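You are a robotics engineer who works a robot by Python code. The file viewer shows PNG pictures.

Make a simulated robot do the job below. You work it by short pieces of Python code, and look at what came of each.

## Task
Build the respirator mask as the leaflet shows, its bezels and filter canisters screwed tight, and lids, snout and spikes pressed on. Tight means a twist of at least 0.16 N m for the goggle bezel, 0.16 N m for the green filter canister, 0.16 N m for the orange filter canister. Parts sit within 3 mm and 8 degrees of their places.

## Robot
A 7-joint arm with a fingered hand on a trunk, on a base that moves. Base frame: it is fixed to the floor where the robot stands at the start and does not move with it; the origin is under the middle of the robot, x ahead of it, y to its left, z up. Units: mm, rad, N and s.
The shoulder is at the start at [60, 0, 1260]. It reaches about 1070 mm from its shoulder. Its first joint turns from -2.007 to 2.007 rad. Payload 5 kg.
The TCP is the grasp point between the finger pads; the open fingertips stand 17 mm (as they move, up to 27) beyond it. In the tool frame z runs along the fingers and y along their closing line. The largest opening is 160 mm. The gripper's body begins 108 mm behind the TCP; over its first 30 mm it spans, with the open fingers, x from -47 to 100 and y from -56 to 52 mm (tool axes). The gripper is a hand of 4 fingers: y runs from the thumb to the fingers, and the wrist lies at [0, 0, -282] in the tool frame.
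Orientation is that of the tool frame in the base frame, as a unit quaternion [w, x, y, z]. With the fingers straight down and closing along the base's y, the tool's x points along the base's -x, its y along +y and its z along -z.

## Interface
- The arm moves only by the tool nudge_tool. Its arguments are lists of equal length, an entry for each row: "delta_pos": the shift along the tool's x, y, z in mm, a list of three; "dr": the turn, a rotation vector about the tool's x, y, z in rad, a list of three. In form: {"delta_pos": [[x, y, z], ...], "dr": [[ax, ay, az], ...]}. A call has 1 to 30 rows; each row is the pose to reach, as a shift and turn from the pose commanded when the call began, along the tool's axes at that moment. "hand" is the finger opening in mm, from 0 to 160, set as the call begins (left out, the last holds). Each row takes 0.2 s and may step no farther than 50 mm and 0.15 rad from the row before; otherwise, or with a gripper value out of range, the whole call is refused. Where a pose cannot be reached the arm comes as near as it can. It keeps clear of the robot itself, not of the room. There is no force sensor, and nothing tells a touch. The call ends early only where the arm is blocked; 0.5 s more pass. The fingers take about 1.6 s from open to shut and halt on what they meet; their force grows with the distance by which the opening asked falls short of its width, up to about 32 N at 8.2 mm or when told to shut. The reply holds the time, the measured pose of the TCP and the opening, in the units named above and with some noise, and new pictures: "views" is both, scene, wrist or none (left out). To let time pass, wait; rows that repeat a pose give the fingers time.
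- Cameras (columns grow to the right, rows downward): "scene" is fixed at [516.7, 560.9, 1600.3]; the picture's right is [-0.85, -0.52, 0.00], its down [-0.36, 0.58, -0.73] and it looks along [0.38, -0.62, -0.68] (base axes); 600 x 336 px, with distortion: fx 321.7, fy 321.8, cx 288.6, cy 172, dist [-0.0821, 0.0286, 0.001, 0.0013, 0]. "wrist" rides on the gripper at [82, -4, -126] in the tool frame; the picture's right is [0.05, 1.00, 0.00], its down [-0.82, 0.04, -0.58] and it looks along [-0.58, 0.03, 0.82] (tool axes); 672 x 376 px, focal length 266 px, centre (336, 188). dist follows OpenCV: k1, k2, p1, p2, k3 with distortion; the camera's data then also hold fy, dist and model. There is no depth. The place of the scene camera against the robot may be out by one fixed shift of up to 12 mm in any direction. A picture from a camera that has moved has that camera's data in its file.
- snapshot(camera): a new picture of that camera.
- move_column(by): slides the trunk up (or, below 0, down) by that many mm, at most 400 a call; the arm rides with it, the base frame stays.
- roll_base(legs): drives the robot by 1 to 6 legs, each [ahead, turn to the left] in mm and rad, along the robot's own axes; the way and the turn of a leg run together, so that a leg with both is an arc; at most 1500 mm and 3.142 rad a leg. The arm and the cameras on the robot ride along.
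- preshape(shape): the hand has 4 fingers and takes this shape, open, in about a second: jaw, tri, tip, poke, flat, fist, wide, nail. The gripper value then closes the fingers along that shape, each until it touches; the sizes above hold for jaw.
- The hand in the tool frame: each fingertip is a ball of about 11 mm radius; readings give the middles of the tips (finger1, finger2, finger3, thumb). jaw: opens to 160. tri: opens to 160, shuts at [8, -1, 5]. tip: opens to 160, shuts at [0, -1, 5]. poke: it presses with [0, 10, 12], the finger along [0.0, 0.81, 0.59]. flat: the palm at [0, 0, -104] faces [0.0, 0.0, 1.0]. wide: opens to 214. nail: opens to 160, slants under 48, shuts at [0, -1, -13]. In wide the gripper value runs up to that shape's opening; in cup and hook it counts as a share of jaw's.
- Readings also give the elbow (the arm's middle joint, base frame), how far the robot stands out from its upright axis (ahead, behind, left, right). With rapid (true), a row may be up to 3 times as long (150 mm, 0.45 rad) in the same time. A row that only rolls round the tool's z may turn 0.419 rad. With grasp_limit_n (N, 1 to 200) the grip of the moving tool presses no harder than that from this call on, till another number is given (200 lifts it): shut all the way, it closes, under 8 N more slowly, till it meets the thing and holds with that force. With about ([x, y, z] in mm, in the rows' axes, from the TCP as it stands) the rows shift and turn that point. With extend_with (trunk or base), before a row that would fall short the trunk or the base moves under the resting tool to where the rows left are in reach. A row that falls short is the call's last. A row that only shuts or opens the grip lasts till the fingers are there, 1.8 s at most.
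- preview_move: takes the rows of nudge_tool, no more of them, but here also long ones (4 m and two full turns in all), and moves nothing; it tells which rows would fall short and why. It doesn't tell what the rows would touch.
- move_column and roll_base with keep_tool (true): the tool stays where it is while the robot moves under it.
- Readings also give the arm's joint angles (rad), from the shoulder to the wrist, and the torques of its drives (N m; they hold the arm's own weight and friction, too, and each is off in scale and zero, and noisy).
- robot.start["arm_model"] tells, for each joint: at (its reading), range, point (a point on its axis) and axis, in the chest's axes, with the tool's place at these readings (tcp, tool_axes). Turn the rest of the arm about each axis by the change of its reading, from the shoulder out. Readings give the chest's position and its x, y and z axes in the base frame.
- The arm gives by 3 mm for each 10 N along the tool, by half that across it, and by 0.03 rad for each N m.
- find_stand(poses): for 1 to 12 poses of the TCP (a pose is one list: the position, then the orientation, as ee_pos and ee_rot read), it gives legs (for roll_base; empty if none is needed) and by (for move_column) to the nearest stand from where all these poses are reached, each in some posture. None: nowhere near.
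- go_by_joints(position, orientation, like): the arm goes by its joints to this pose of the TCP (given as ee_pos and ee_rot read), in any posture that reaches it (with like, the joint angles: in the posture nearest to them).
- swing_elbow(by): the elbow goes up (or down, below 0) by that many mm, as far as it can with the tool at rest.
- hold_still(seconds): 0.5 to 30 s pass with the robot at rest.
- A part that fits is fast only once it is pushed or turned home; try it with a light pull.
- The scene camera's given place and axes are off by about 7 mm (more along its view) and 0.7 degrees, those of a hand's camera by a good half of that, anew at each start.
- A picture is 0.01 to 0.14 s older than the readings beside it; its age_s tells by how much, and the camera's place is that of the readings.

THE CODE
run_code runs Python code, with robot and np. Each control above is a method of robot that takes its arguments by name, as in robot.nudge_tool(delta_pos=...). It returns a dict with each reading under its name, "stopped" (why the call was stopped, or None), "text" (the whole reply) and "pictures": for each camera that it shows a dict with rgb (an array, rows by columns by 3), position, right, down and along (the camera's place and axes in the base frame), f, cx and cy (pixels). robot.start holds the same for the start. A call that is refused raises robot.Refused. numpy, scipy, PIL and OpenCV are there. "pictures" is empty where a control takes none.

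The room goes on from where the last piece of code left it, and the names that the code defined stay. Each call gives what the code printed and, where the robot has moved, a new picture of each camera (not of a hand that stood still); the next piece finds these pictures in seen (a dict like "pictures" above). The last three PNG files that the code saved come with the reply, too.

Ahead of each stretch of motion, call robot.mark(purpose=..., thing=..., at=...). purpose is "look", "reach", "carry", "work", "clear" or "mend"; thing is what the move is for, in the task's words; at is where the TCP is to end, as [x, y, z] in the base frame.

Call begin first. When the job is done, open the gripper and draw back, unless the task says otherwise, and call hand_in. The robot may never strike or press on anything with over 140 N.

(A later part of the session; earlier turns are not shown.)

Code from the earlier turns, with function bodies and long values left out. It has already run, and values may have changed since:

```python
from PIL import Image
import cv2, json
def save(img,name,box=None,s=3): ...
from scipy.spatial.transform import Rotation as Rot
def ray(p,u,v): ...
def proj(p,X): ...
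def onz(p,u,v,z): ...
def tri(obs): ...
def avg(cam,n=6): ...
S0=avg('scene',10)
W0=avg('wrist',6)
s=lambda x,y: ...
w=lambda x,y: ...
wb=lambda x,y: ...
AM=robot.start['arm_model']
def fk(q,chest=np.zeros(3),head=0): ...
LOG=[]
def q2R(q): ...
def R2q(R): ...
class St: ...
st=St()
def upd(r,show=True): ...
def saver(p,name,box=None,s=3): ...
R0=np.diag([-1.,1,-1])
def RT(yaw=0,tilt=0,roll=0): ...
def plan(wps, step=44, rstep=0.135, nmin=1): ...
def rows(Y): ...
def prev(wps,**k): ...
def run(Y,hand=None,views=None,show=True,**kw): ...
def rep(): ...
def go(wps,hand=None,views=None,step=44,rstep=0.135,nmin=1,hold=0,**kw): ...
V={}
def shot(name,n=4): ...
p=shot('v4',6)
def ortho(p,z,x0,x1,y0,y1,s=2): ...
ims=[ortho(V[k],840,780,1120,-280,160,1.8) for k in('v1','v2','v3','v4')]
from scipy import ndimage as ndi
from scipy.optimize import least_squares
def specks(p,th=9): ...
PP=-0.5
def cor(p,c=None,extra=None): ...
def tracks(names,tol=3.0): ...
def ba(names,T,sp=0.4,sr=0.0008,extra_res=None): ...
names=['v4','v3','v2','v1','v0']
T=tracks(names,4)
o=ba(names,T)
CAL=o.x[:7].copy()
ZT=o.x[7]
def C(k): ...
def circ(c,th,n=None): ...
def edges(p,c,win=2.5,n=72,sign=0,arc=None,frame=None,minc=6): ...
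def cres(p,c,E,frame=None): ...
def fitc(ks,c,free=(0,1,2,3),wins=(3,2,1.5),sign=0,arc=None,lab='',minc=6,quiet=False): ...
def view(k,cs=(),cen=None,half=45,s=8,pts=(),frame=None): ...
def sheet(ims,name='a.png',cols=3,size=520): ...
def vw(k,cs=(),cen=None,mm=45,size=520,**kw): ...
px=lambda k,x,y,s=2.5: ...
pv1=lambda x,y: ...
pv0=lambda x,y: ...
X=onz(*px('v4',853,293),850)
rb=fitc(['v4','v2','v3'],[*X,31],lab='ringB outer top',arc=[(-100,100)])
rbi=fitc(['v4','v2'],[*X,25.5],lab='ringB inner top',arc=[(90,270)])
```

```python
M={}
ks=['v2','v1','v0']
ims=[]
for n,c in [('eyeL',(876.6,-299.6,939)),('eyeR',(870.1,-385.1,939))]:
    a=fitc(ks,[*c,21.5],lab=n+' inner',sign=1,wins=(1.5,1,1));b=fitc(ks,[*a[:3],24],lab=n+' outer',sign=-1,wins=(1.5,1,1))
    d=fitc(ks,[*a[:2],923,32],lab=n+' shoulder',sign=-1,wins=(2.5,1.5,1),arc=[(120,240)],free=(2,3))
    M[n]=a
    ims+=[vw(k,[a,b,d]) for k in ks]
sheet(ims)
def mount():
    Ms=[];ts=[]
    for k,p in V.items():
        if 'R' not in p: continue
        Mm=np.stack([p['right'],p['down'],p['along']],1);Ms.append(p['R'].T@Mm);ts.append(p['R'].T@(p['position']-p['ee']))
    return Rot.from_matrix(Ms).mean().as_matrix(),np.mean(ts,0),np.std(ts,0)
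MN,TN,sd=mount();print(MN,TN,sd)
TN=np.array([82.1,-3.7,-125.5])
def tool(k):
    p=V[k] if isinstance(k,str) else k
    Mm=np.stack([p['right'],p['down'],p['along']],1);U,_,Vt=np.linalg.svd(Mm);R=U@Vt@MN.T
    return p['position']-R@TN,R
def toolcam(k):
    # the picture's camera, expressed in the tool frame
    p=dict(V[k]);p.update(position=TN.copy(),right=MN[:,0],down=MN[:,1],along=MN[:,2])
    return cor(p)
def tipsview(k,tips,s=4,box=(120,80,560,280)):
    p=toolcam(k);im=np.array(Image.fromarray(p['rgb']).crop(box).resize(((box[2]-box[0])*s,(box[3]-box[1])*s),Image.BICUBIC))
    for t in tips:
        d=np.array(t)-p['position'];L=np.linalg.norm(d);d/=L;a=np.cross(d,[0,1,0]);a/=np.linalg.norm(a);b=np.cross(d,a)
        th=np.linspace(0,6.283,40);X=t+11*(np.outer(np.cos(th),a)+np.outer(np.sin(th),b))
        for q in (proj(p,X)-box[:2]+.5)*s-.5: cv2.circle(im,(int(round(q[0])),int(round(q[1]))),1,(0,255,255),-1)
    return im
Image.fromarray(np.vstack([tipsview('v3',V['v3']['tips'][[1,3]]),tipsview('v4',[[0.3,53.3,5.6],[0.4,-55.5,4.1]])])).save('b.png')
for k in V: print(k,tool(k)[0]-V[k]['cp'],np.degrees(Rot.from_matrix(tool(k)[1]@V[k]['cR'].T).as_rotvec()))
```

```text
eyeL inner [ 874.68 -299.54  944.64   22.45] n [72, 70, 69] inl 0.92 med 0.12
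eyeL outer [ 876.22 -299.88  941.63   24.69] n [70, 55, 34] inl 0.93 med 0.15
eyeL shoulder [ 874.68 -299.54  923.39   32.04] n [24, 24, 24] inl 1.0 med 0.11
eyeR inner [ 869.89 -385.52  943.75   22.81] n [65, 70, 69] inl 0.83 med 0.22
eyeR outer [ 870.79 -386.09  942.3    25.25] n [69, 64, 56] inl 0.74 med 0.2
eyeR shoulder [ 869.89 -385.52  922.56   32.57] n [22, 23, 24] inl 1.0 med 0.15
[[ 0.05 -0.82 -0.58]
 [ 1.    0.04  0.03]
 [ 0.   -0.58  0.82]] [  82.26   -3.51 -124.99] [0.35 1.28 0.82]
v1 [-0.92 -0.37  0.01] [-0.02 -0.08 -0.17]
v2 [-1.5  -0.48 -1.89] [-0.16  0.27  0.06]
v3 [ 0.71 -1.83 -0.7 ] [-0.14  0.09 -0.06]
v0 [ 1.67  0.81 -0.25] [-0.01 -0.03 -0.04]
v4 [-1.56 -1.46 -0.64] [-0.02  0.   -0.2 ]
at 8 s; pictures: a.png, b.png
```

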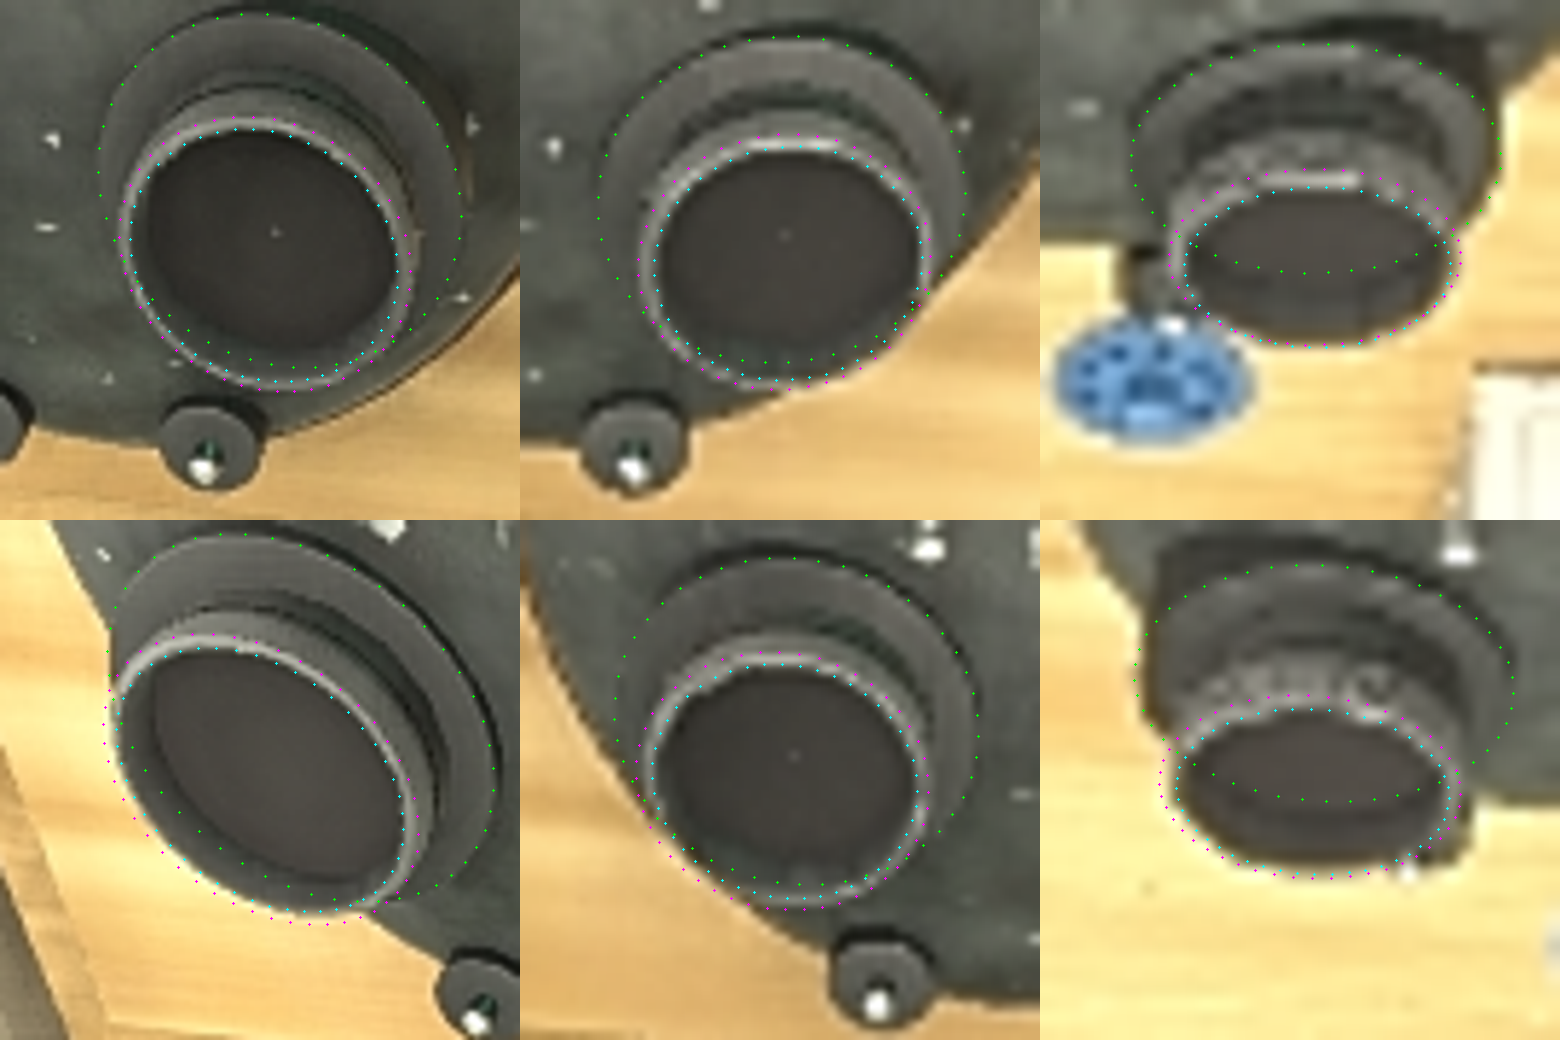

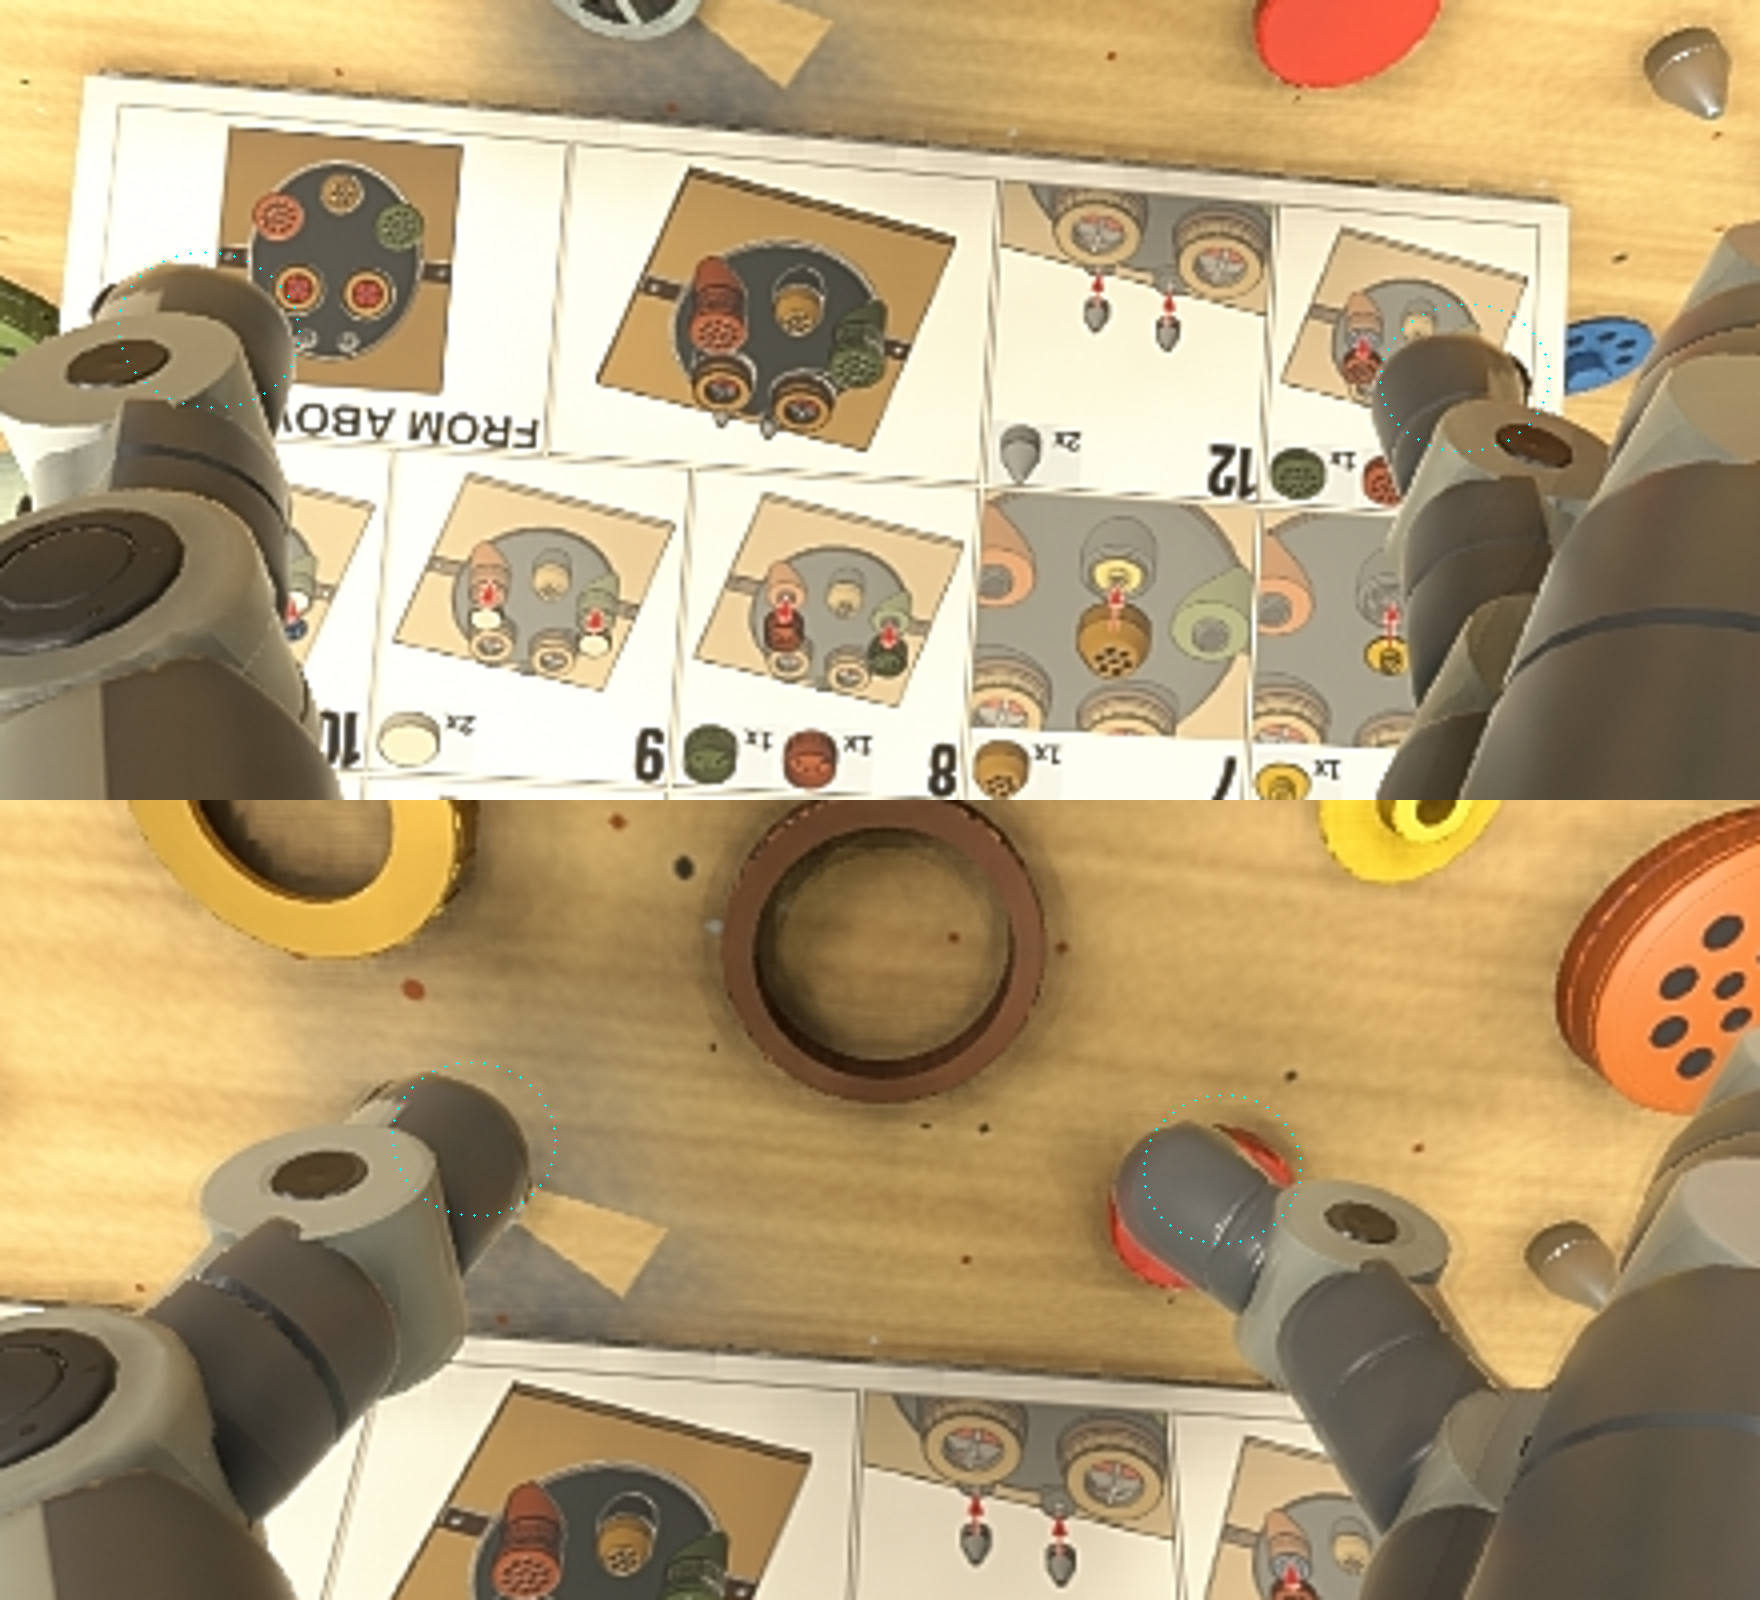

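```python
CAL[3]=3.3
def jac(q,chest):
    p,R,pts=fk(q,chest);T=np.eye(3);J=[]
    for i in range(7):
        a=np.array(AM['axis'][i]);a/=np.linalg.norm(a);aw=T@a
        J.append(np.r_[np.cross(aw,(p-pts[i])/1000),aw])
        T=T@Rot.from_rotvec(a*(q[i]-AM['at'][i])).as_matrix()
    return np.array(J).T
def force(r1,r0):
    J=jac(r1['joint angles'],np.array(r1['chest position']))
    dt=np.array(r1['joint torques'])-np.array(r0['joint torques'])
    w=1/np.array([.5,.5,.4,.4,.1,.1,.05])
    F=np.linalg.lstsq(J[:3].T*w[:,None],dt*w,rcond=None)[0]
    return F,dt
def where(name):
    p=shot0(name);tp,tR=tool(p)
    print(name,'tool',tp,'err',tp-st.cp,'rerr',np.degrees(Rot.from_matrix(tR@st.cR.T).as_rotvec()),'w',st.w,'tips',np.array(st.r['fingertips'])[[1,3]].tolist(),'tau',st.r['joint torques'])
    st.tp,st.tR=tp,tR;st.e=tp-st.cp
    return p
def shot0(name,n=3):
    p=avg('wrist',n);del p['all'];p['ee']=st.p.copy();p['R']=st.R.copy();p['cp']=st.cp.copy();p['cR']=st.cR.copy();p['q']=st.q.copy();p['tips']=np.array(st.r['fingertips']);V[name]=p
    return p
robot.mark(purpose='reach',thing='first goggle gasket ring',at=[952.5,2,861])
r0=st.r
go([((954,3.3,885),(0,0)),((954,3.3,861.5),(0,0))],step=20)
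p=where('g1');print(r0['joint torques'],force(st.r,r0))
rb=fitc(['v4','v2','v3'],[952.2,0.9,851,32],lab='ringB outer top',arc=[(-100,100)])
a=fitc(['g1'],rb,free=(0,1),arc=[(-70,70)],lab='now')
Image.fromarray(tipsview('g1',p['tips'][[1,3]])).save('b.png')
```

```text
t 9.9 cmd [954.    3.3 861.5] [0. 0. 0.] err [-1.  -0.8 -0.5] rerr [ 0.    0.   -0.34] w 86.3 q [ 0.27  0.94  0.36  1.76 -0.73  0.64 -1.29]
g1 tool [954.99   2.34 860.58] err [ 0.99 -0.96 -0.92] rerr [ 0.09  0.02 -0.39] w 86.3 tips [[0.1, 53.5, 7.5], [0.4, -55.9, 4.3]] tau [-0.93, -27.51, 2.99, -7.05, -0.07, -0.07, 0.05]
[-0.42, -26.21, 3.73, -7.9, 0.1, 0.07, -0.03] (array([ 0.26, -0.57,  0.48]), array([-0.51, -1.3 , -0.74,  0.85, -0.17, -0.14,  0.08]))
ringB outer top [952.31   0.93 850.73  32.05] n [40, 37, 39] inl 0.94 med 0.11
now [950.8    1.72 850.73  32.05] n [7] inl 0.43 med 0.55
at 10 s; pictures: scene, wrist, b.png
```

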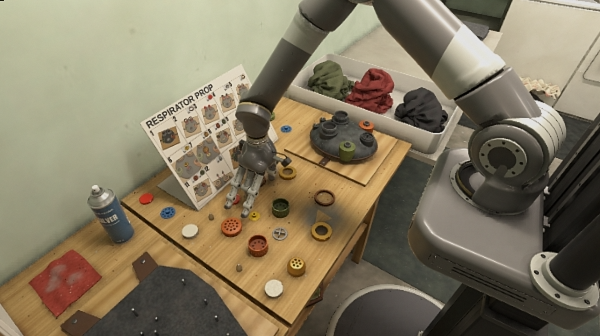

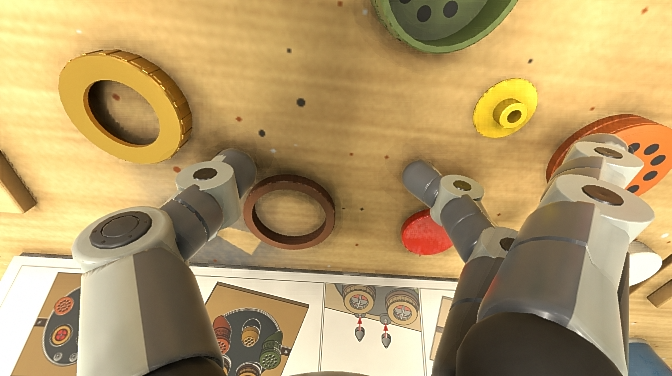

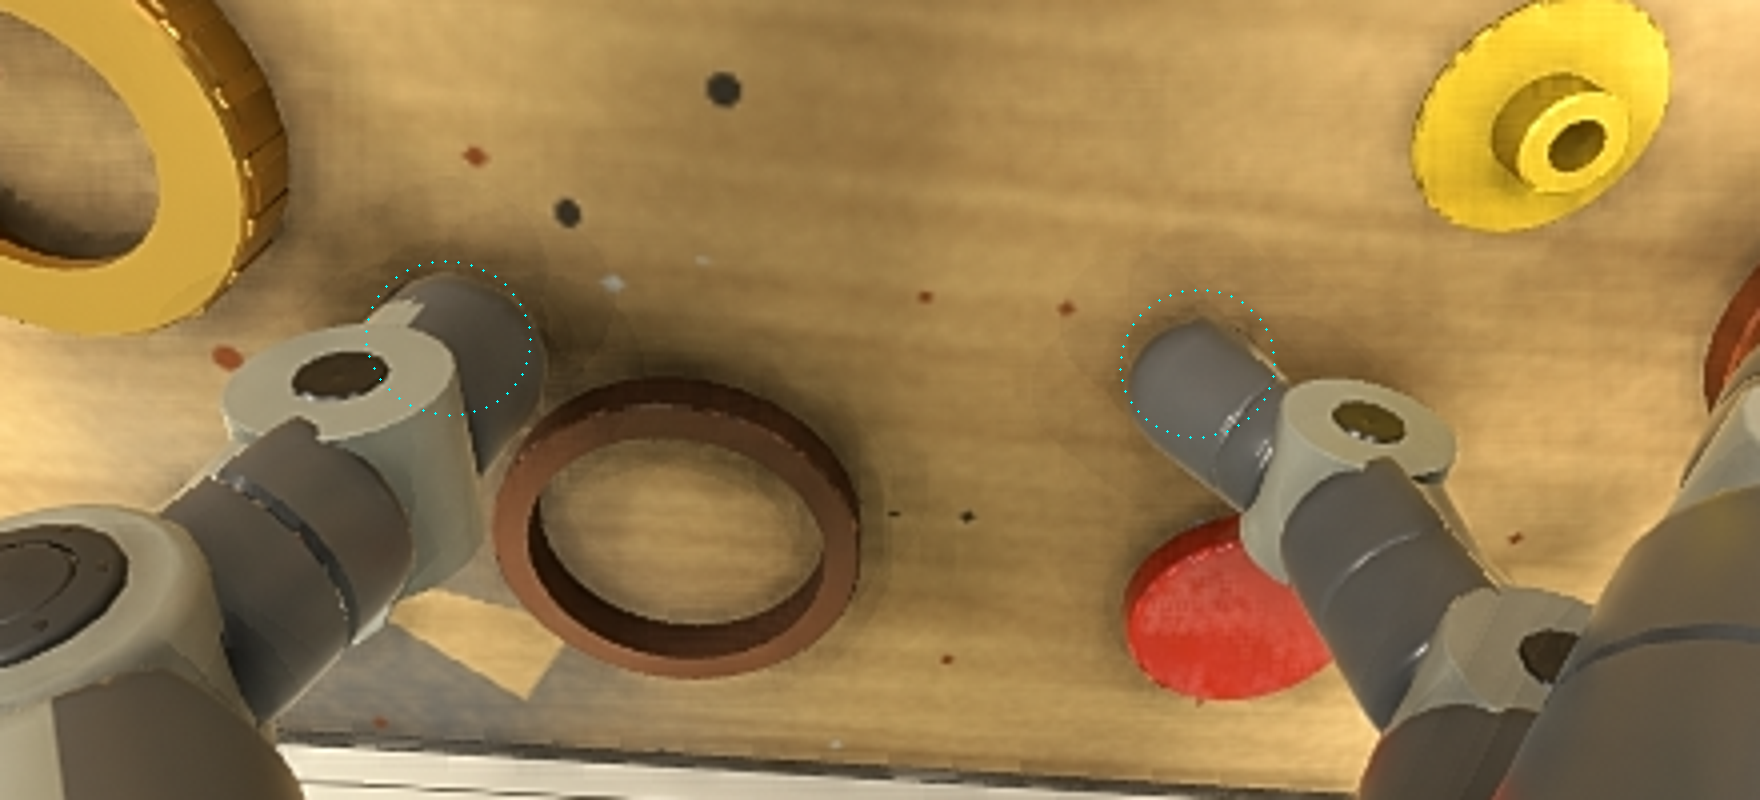

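```python
S1=avg('scene',6)
d=np.abs(S1['rgb'].astype(int)-S0['rgb']).max(2)
Image.fromarray(np.hstack([S0['rgb'][80:320,120:400],S1['rgb'][80:320,120:400]])).resize((1680,720),Image.LANCZOS).save('a.png')
X=onz(C('g1'),120+677/4,80+541/4,851);print(X)
rb=fitc(['g1'],[*X,32],free=(0,1),arc=[(-80,80)],lab='outer');rbi=fitc(['g1'],[*X,25.5],free=(0,1),arc=[(100,260)],lab='inner')
ims=[ortho(C(k),843,860,1120,-200,160,2.2) for k in('v4','g1')]
Image.fromarray(np.hstack(ims)).save('b.png')
for r in LOG[-3:]: print(r['text'])
```

```text
[996.58 -23.8  851.  ]
outer [999.04 -24.05 851.    32.  ] n [32] inl 1.0 med 0.09
inner [999.79 -24.28 851.    25.5 ] n [31] inl 1.0 med 0.09
t: 6.8
ee_pos: [975.4, -41.6, 989.8]
ee_rot: [0.19, 0.0, 0.982, -0.001]
grip_width: 160.0
shape: nail
fingertips: [[29.9, 119.1, -10.1], [0.4, 90.0, 6.3], [-30.8, 118.8, -10.6], [0.1, -92.7, 3.7]]
joint angles: [0.339, 0.557, 0.293, 2.077, -0.719, 0.209, -1.107]
joint torques: [-0.04, -23.24, 1.4, -7.92, -0.03, -0.61, 0.0]
elbow: [634.8, -67.2, 1568.2]
joints allow a turn about the tool's z of: [6.109, -2.269]
trunk travel left (down, up): [-869.0, 121.0]
robot x, y, heading: [347.2, 0.0, -0.002]
stands out: [667.0, 302.0, 345.0, 345.0]
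chest position: [348.9, -1.1, 1260.0]
chest axes: [[1.0, -0.0014, -0.0001], [0.0014, 1.0, 0.0], [0.0001, 0.0, 1.0]]
t: 8.2
ee_pos: [955.4, -8.2, 924.7]
ee_rot: [0.001, 0.002, 1.0, 0.0]
grip_width: 96.3
shape: nail
fingertips: [[29.9, 119.1, -10.1], [0.3, 53.3, 5.6], [-30.8, 118.8, -10.6], [0.4, -64.4, 4.1]]
joint angles: [0.335, 0.817, 0.417, 1.784, -0.707, 0.757, -1.386]
joint torques: [-0.42, -26.21, 3.73, -7.9, 0.1, 0.07, -0.03]
elbow: [701.7, -85.9, 1497.2]
joints allow a turn about the tool's z of: [5.934, -1.745]
trunk travel left (down, up): [-869.0, 121.0]
robot x, y, heading: [347.2, 0.0, -0.002]
stands out: [671.0, 302.0, 345.0, 345.0]
chest position: [348.6, -1.1, 1260.0]
chest axes: [[1.0, -0.0014, 0.0002], [0.0014, 1.0, 0.0], [-0.0002, 0.0, 1.0]]
t: 9.9
ee_pos: [953.0, 2.5, 861.0]
ee_rot: [0.0, 0.003, 1.0, 0.0]
grip_width: 86.3
shape: nail
fingertips: [[30.1, 124.5, -14.2], [0.1, 53.5, 7.5], [-29.7, 124.0, -13.5], [0.4, -55.9, 4.3]]
joint angles: [0.274, 0.935, 0.358, 1.758, -0.731, 0.642, -1.293]
joint torques: [-0.93, -27.51, 2.99, -7.05, -0.07, -0.07, 0.05]
elbow: [732.1, -77.9, 1459.9]
joints allow a turn about the tool's z of: [5.76, -1.92]
trunk travel left (down, up): [-869.0, 121.0]
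robot x, y, heading: [347.2, 0.0, -0.002]
stands out: [669.0, 302.0, 345.0, 345.0]
chest position: [348.8, -1.1, 1260.0]
chest axes: [[1.0, -0.0014, 0.0], [0.0014, 1.0, 0.0], [0.0, 0.0, 1.0]]
at 10 s; pictures: a.png, b.png
```

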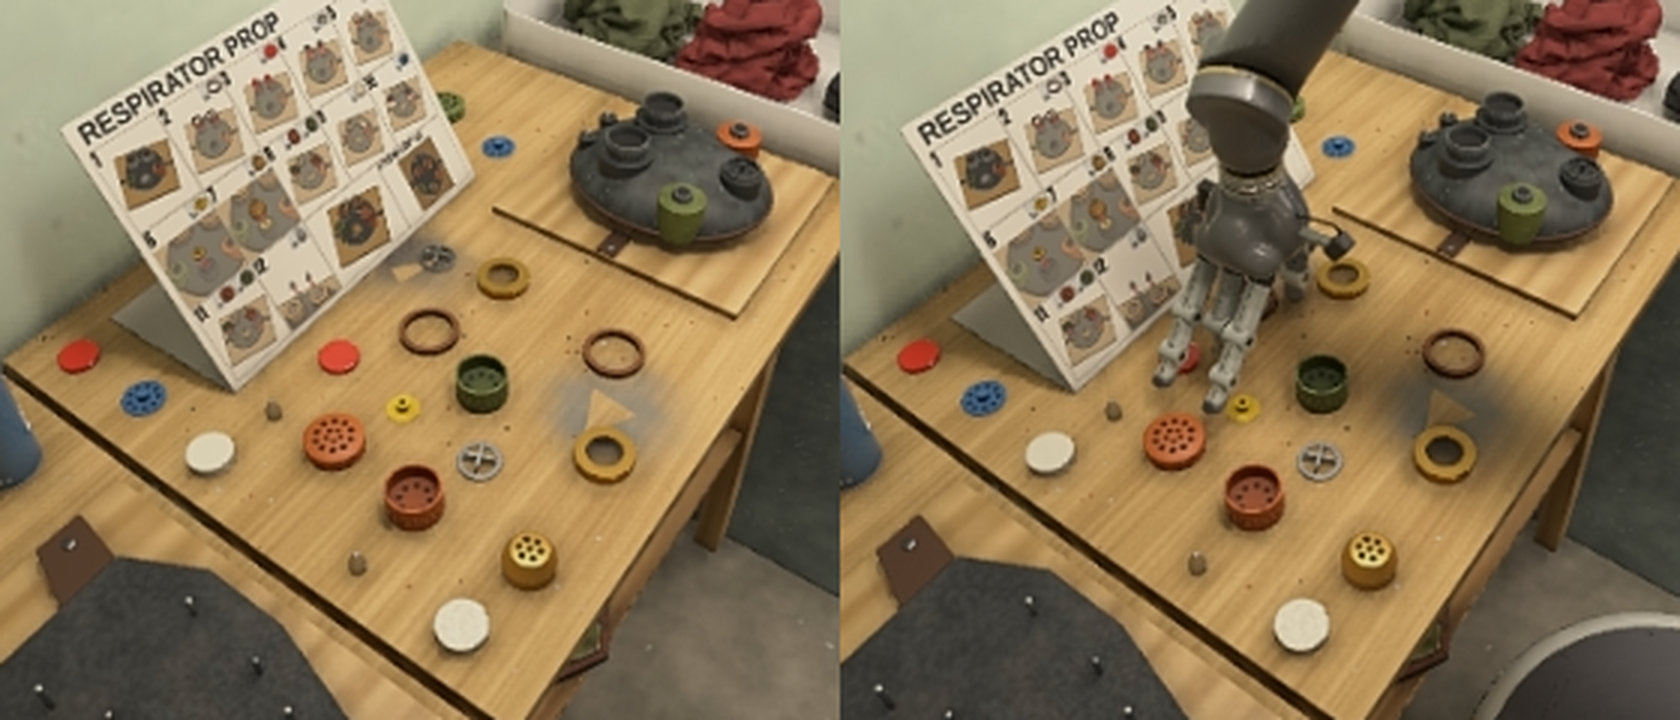

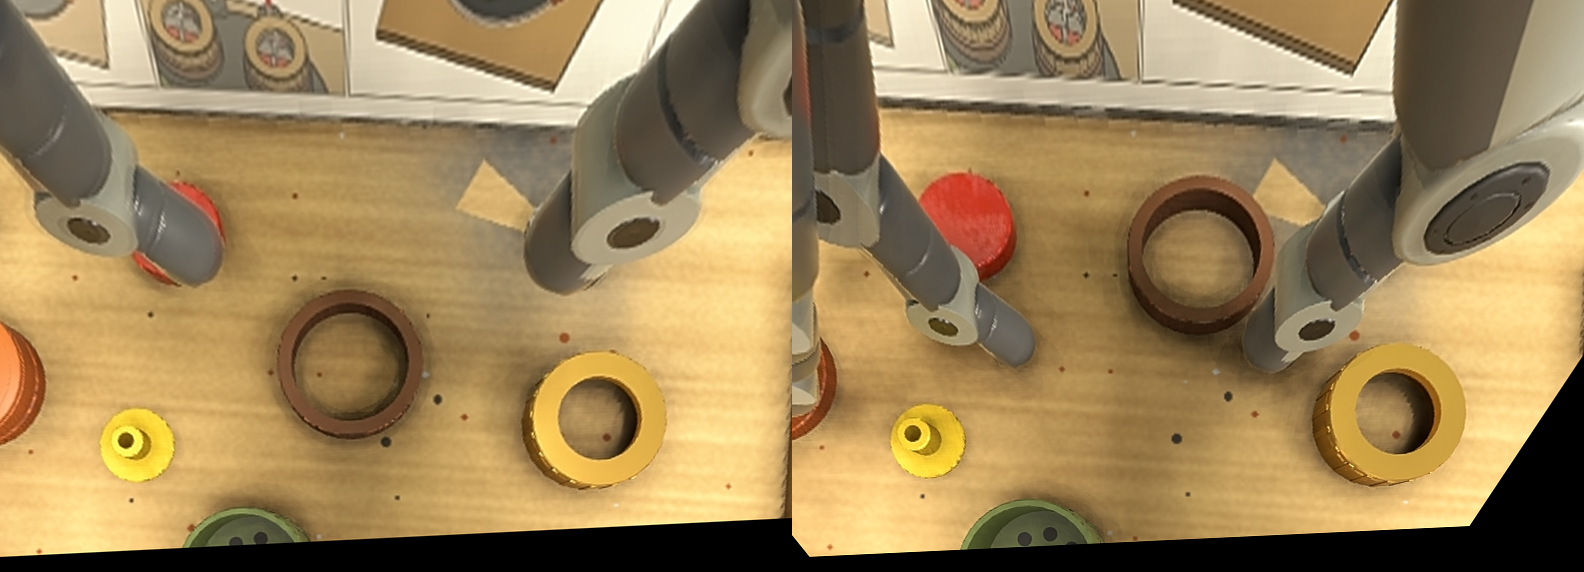

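```python
def recal(names,prior=None,tol=3.0,sp=0.5,sr=0.0008):
    global CAL,ZT
    T=tracks(names,tol)
    o=ba(names,T,sp,sr,extra_res=prior)
    CAL=o.x[:7].copy();ZT=o.x[7]
    for k,e in zip(names,o.x[8:8+6*len(names)].reshape(-1,6)): V[k]['ex']=e
    st.T=T;st.XY=o.x[8+6*len(names):].reshape(-1,2)
names=['g1','v4','v3','v2','v1','v0']
recal(names,lambda c,z:np.array([(c[3]-2.8)/0.5]))
def intool(k,X):
    tp,tR=tool(k);c=cor(V[k],CAL,None);e=V[k].get('ex')
    X=np.array(X[:3],float)
    if e is not None:
        X=Rot.from_rotvec(-e[:3]).as_matrix()@(X-c['position']-e[3:])+c['position']
    return tR.T@(X-tp)
rb=fitc(['g1'],[999.4,-24,ZT+8,32],free=(0,1),arc=[(-80,80)],lab='outer');rbi=fitc(['g1'],[*rb[:3],25.5],free=(0,1),arc=[(100,260)],lab='inner')
print(intool('g1',rb))
Image.fromarray(tipsview('g1',V['g1']['tips'][[1,3]])).save('b.png')
```

```text
rot deg [-0.48 -0.01 -0.15] shift [ 2.73  0.57 -0.82] f 0.0026 z 840.92 sd [0.08 0.06 0.07 0.5  1.55 1.62 0.23 1.79] med res 0.21
g1 [-0.04 -0.    0.07] [-0.8  -0.3   0.11] 9
v4 [ 0.01 -0.02 -0.09] [ 0.96  0.28 -0.04] 18
v3 [-0.03  0.    0.05] [-0.24  0.16 -0.08] 19
v2 [ 0.03 -0.   -0.06] [ 0.32 -0.57  0.1 ] 36
v1 [ 0.03  0.   -0.  ] [-0.04  0.34 -0.07] 31
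v0 [-0.01  0.01  0.01] [-0.08  0.01 -0.01] 9
outer [999.1  -25.13 848.92  32.  ] n [32] inl 1.0 med 0.07
inner [999.41 -25.31 848.92  25.5 ] n [32] inl 0.84 med 0.17
[-45.06 -26.93  11.74]
at 10 s; pictures: b.png
```

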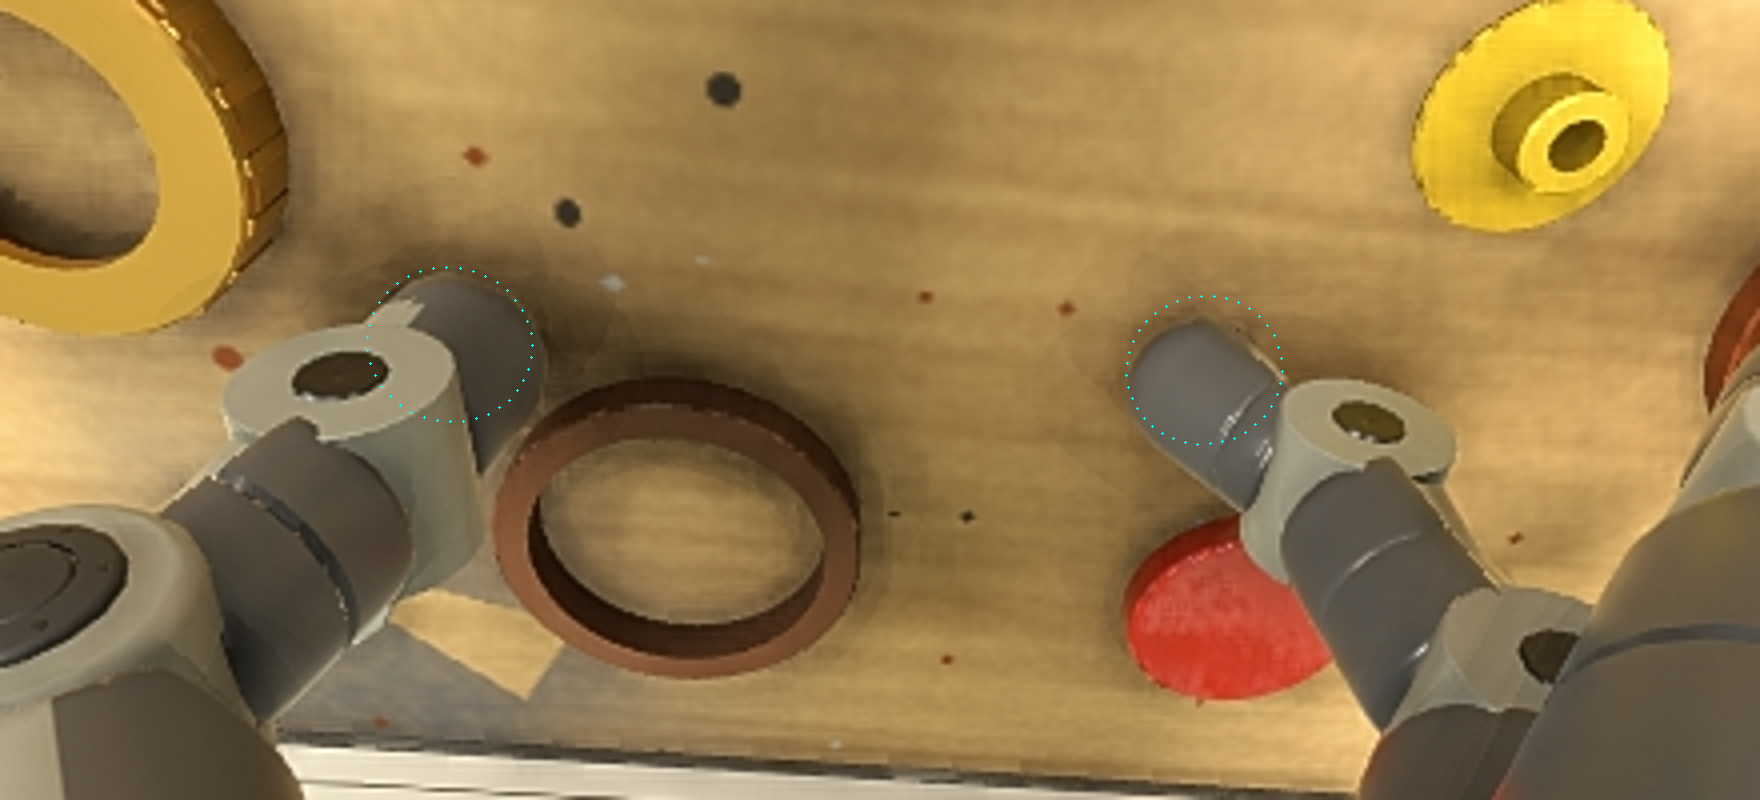

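```python
robot.mark(purpose='mend',thing='first goggle gasket ring, which shifted',at=[999.4,-24,858.5])
r0=st.r
go([((978,-10,868),(-5,0)),((999.6,-23.2,859.3),(-10,0))],step=18)
p=where('g2');print(force(st.r,r0))
a=fitc(['g2'],rb,free=(0,1),arc=[(-70,70)],lab='now');print(intool('g2',a))
```

```text
t 11.3 cmd [999.6 -23.2 859.3] [-10.   0.   0.] err [ 0.3 -1.2 -0.7] rerr [ 0.15  0.45 -0.1 ] w 86.2 q [ 0.29  1.01  0.34  1.58 -0.69  0.75 -1.28]
g2 tool [998.65 -23.68 857.73] err [-0.95 -0.48 -1.57] rerr [ 0.12  0.25 -0.03] w 86.2 tips [[0.1, 53.5, 7.5], [0.4, -55.9, 4.3]] tau [-0.78, -29.83, 2.88, -7.34, -0.09, -0.06, 0.04]
(array([-0.21, -0.39,  3.44]), array([ 0.15, -2.32, -0.11, -0.29, -0.02,  0.01, -0.01]))
now [997.26 -25.18 848.92  32.  ] n [28] inl 0.82 med 0.18
[ 1.07 -1.73  8.81]
at 11 s; pictures: scene, wrist
```

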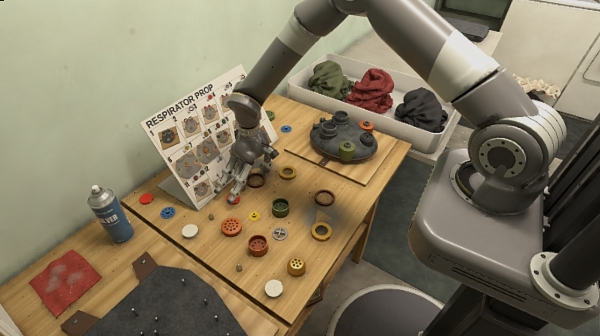

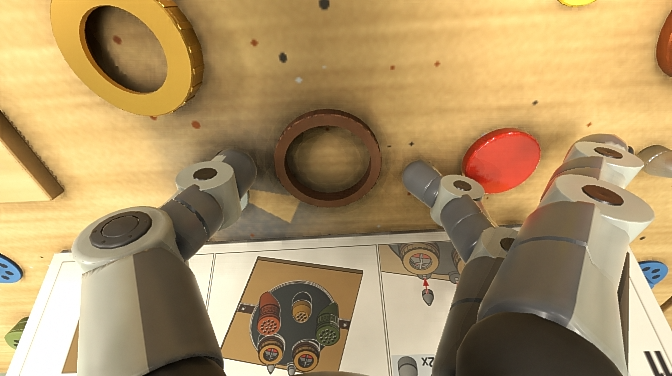

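```python
def grip(w,f=None,n=1):
    kw={} if f is None else dict(grasp_limit_n=f)
    r=run([np.r_[st.cp,st.ang]]*n,hand=w,show=False,**kw)
    print('grip t',r['t'],'w',st.w,'tips',np.array(r['fingertips'])[[1,3]].tolist())
    return r
def up(dz,**k): return go([(st.cp+[0,0,dz],st.ang)],**k)
robot.mark(purpose='reach',thing='first goggle gasket ring',at=[999.4,-24,858.5])
grip(0,10)
p=where('g3')
robot.mark(purpose='carry',thing='first goggle gasket ring',at=[870,-382,940])
up(24,step=10)
p=where('g4')
sheet([vw(k,cen=tool(k)[0]-[0,0,9],mm=60,size=700) for k in('g3','g4')],cols=2,size=700)
```

```text
grip t 15.0 w 0.0 tips [[-0.8, 8.8, -10.6], [0.2, -13.0, -13.1]]
g3 tool [998.84 -24.39 860.05] err [-0.76 -1.19  0.75] rerr [ 0.02  0.24 -0.09] w 0.0 tips [[-0.8, 8.8, -10.6], [0.2, -13.0, -13.1]] tau [-0.44, -29.72, 3.24, -7.72, 0.0, 0.03, -0.01]
t 16.3 cmd [999.6 -23.2 883.3] [-10.   0.   0.] err [-1.2 -2.4  0.3] rerr [0.03 0.34 0.02] w 0.0 q [ 0.3   0.96  0.36  1.6  -0.68  0.78 -1.3 ]
g4 tool [998.49 -23.75 882.38] err [-1.11 -0.55 -0.92] rerr [-0.03  0.23  0.02] w 0.0 tips [[-0.5, 6.4, -12.5], [-0.2, -12.9, -14.2]] tau [-0.82, -29.11, 3.17, -8.44, -0.09, 0.11, 0.02]
at 16 s; pictures: scene, wrist, a.png
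```

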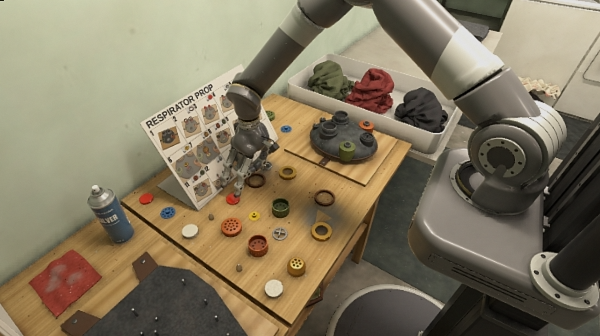

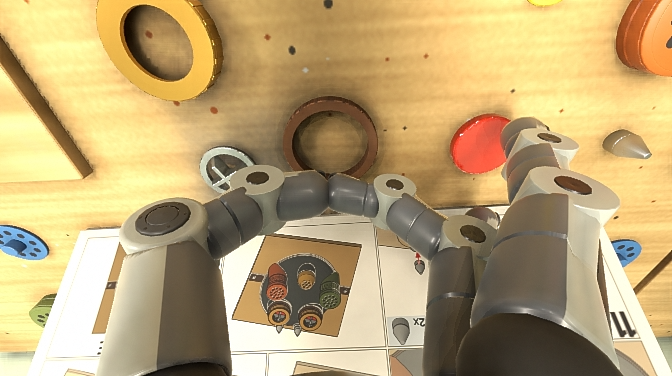

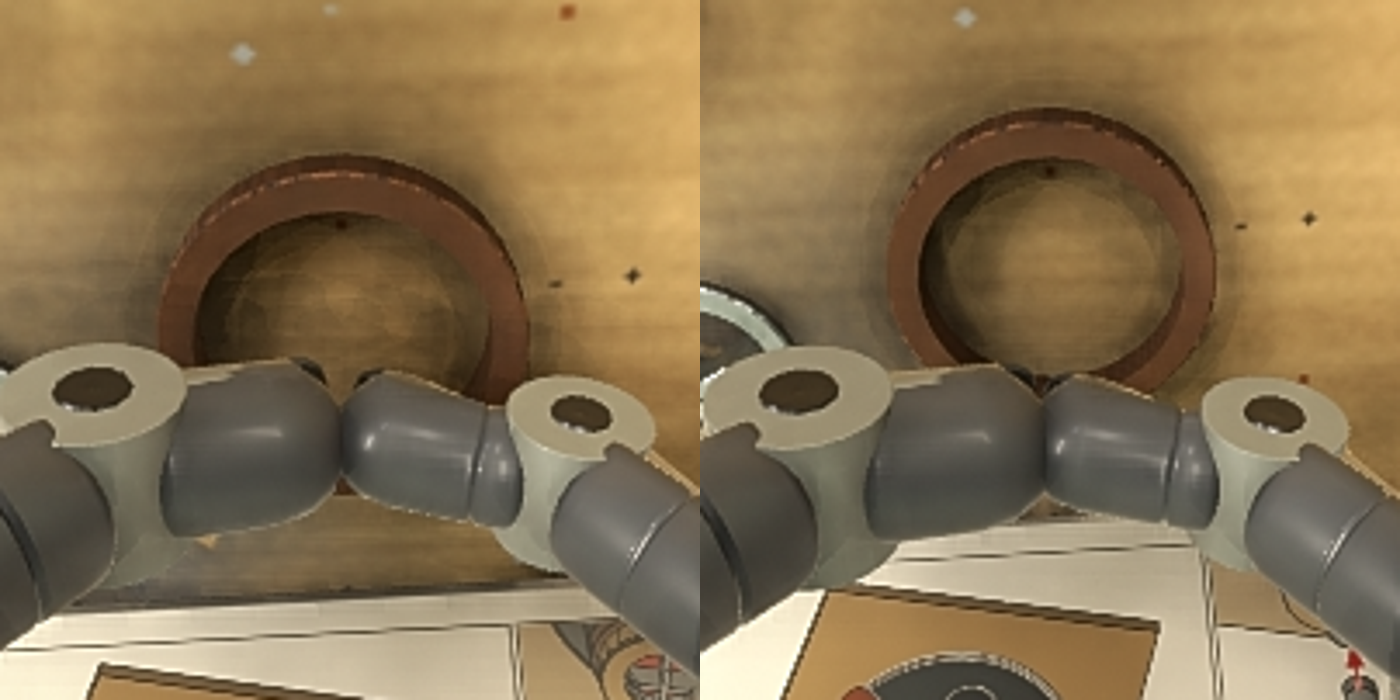

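```python
names=['g4','g2','g1','v4','v3','v2','v1','v0']
recal(names,lambda c,z:np.array([(c[3]-2.8)/0.5]),sp=0.7,sr=0.0012)
for k in('g1','g2','g4'):
    a=fitc([k],[999,-25,ZT+8,32],free=(0,1),arc=[(-110,-50),(50,110)],lab=k+' outer');b=fitc([k],[*a[:3],25.5],free=(0,1),arc=[(100,260)],lab='inner');print(intool(k,b))
robot.mark(purpose='mend',thing='first goggle gasket ring, missed by the nail pinch',at=[999.4,-24,857.5])
r=upd(robot.preshape(shape='tip'));print(r['fingertips'])
```

```text
rot deg [-0.43 -0.04 -0.17] shift [ 2.78  0.41 -1.57] f 0.0016 z 841.04 sd [0.08 0.07 0.09 0.49 1.63 1.82 0.22 1.88] med res 0.17
g4 [ 0.03 -0.04 -0.04] [ 0.09 -0.69  0.59] 12
g2 [-0.03 -0.   -0.07] [0.4  0.38 0.76] 9
g1 [-0.07  0.01  0.12] [-1.27 -0.22 -0.29] 10
v4 [ 0.01 -0.01 -0.05] [ 0.59  0.37 -0.54] 19
v3 [-0.05  0.01  0.1 ] [-0.35  0.28 -0.24] 21
v2 [ 0.03  0.   -0.03] [ 0.32 -0.58  0.07] 36
v1 [0.04 0.01 0.01] [ 0.05  0.34 -0.26] 32
v0 [0.   0.01 0.01] [-0.19 -0.    0.06] 8
g1 outer [997.92 -25.08 849.04  32.  ] n [24] inl 0.88 med 0.14
inner [998.18 -25.25 849.04  25.5 ] n [32] inl 0.88 med 0.16
[-44.62 -27.18  11.21]
g2 outer [997.95 -25.06 849.04  32.  ] n [24] inl 0.58 med 0.36
inner [997.94 -25.23 849.04  25.5 ] n [23] inl 0.96 med 0.08
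[ 0.73 -1.93  9.47]
g4 outer [997.91 -24.99 849.04  32.  ] n [23] inl 0.74 med 0.28
inner [997.91 -25.18 849.04  25.5 ] n [27] inl 0.96 med 0.15
[ 0.5  -0.85 33.98]
t 17.2 p [998.3 -25.6 883.5] rot [-0.003, 0.087, 0.996, 0.0] w 159.9 stop None q [ 0.3   0.96  0.36  1.6  -0.68  0.78 -1.3 ]
[[30.1, 123.1, -12.9], [0.0, 86.4, 7.7], [-30.1, 121.7, -13.2], [-0.1, -86.2, 7.4]]
at 17 s; pictures: scene, wrist
```

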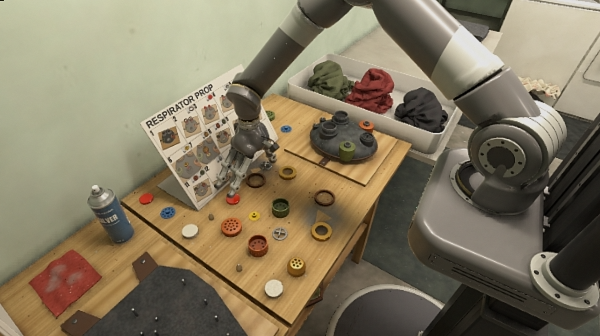

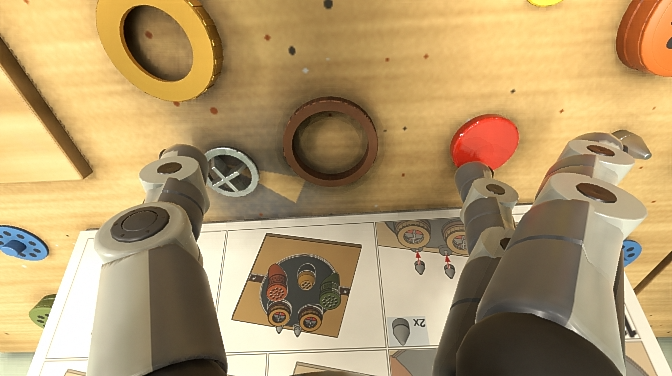

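```python
grip(78,10)
r0=st.r
go([((998.8,-23.6,857.3),(-10,0))],step=12)
p=where('g5');print(force(st.r,r0))
b=fitc(['g5'],[998,-25.2,ZT+8,25.5],free=(0,1),arc=[(100,260)],lab='inner');print(intool('g5',b))
Image.fromarray(tipsview('g5',V['g5']['tips'][[1,3]])).save('b.png')
```

```text
grip t 19.5 w 77.0 tips [[0.5, 47.0, 6.2], [0.3, -53.6, 4.2]]
t 20.7 cmd [998.8 -23.6 857.3] [-10.   0.   0.] err [-1.7 -2.1  0.5] rerr [0.14 0.33 0.02] w 77.9 q [ 0.29  1.01  0.34  1.59 -0.68  0.74 -1.28]
g5 tool [997.79 -24.9  856.4 ] err [-1.01 -1.3  -0.9 ] rerr [ 0.21  0.18 -0.03] w 77.9 tips [[-0.4, 48.9, 6.7], [-0.2, -52.3, 3.9]] tau [-0.13, -27.7, 3.04, -7.52, 0.02, -0.14, -0.01]
(array([ 0.63,  0.09, -3.26]), array([ 0.32,  1.57, -0.2 ,  0.55,  0.01, -0.18,  0.  ]))
inner [997.53 -25.2  849.04  25.5 ] n [24] inl 0.96 med 0.1
[ 0.18 -0.36  7.37]
at 21 s; pictures: scene, wrist, b.png
```

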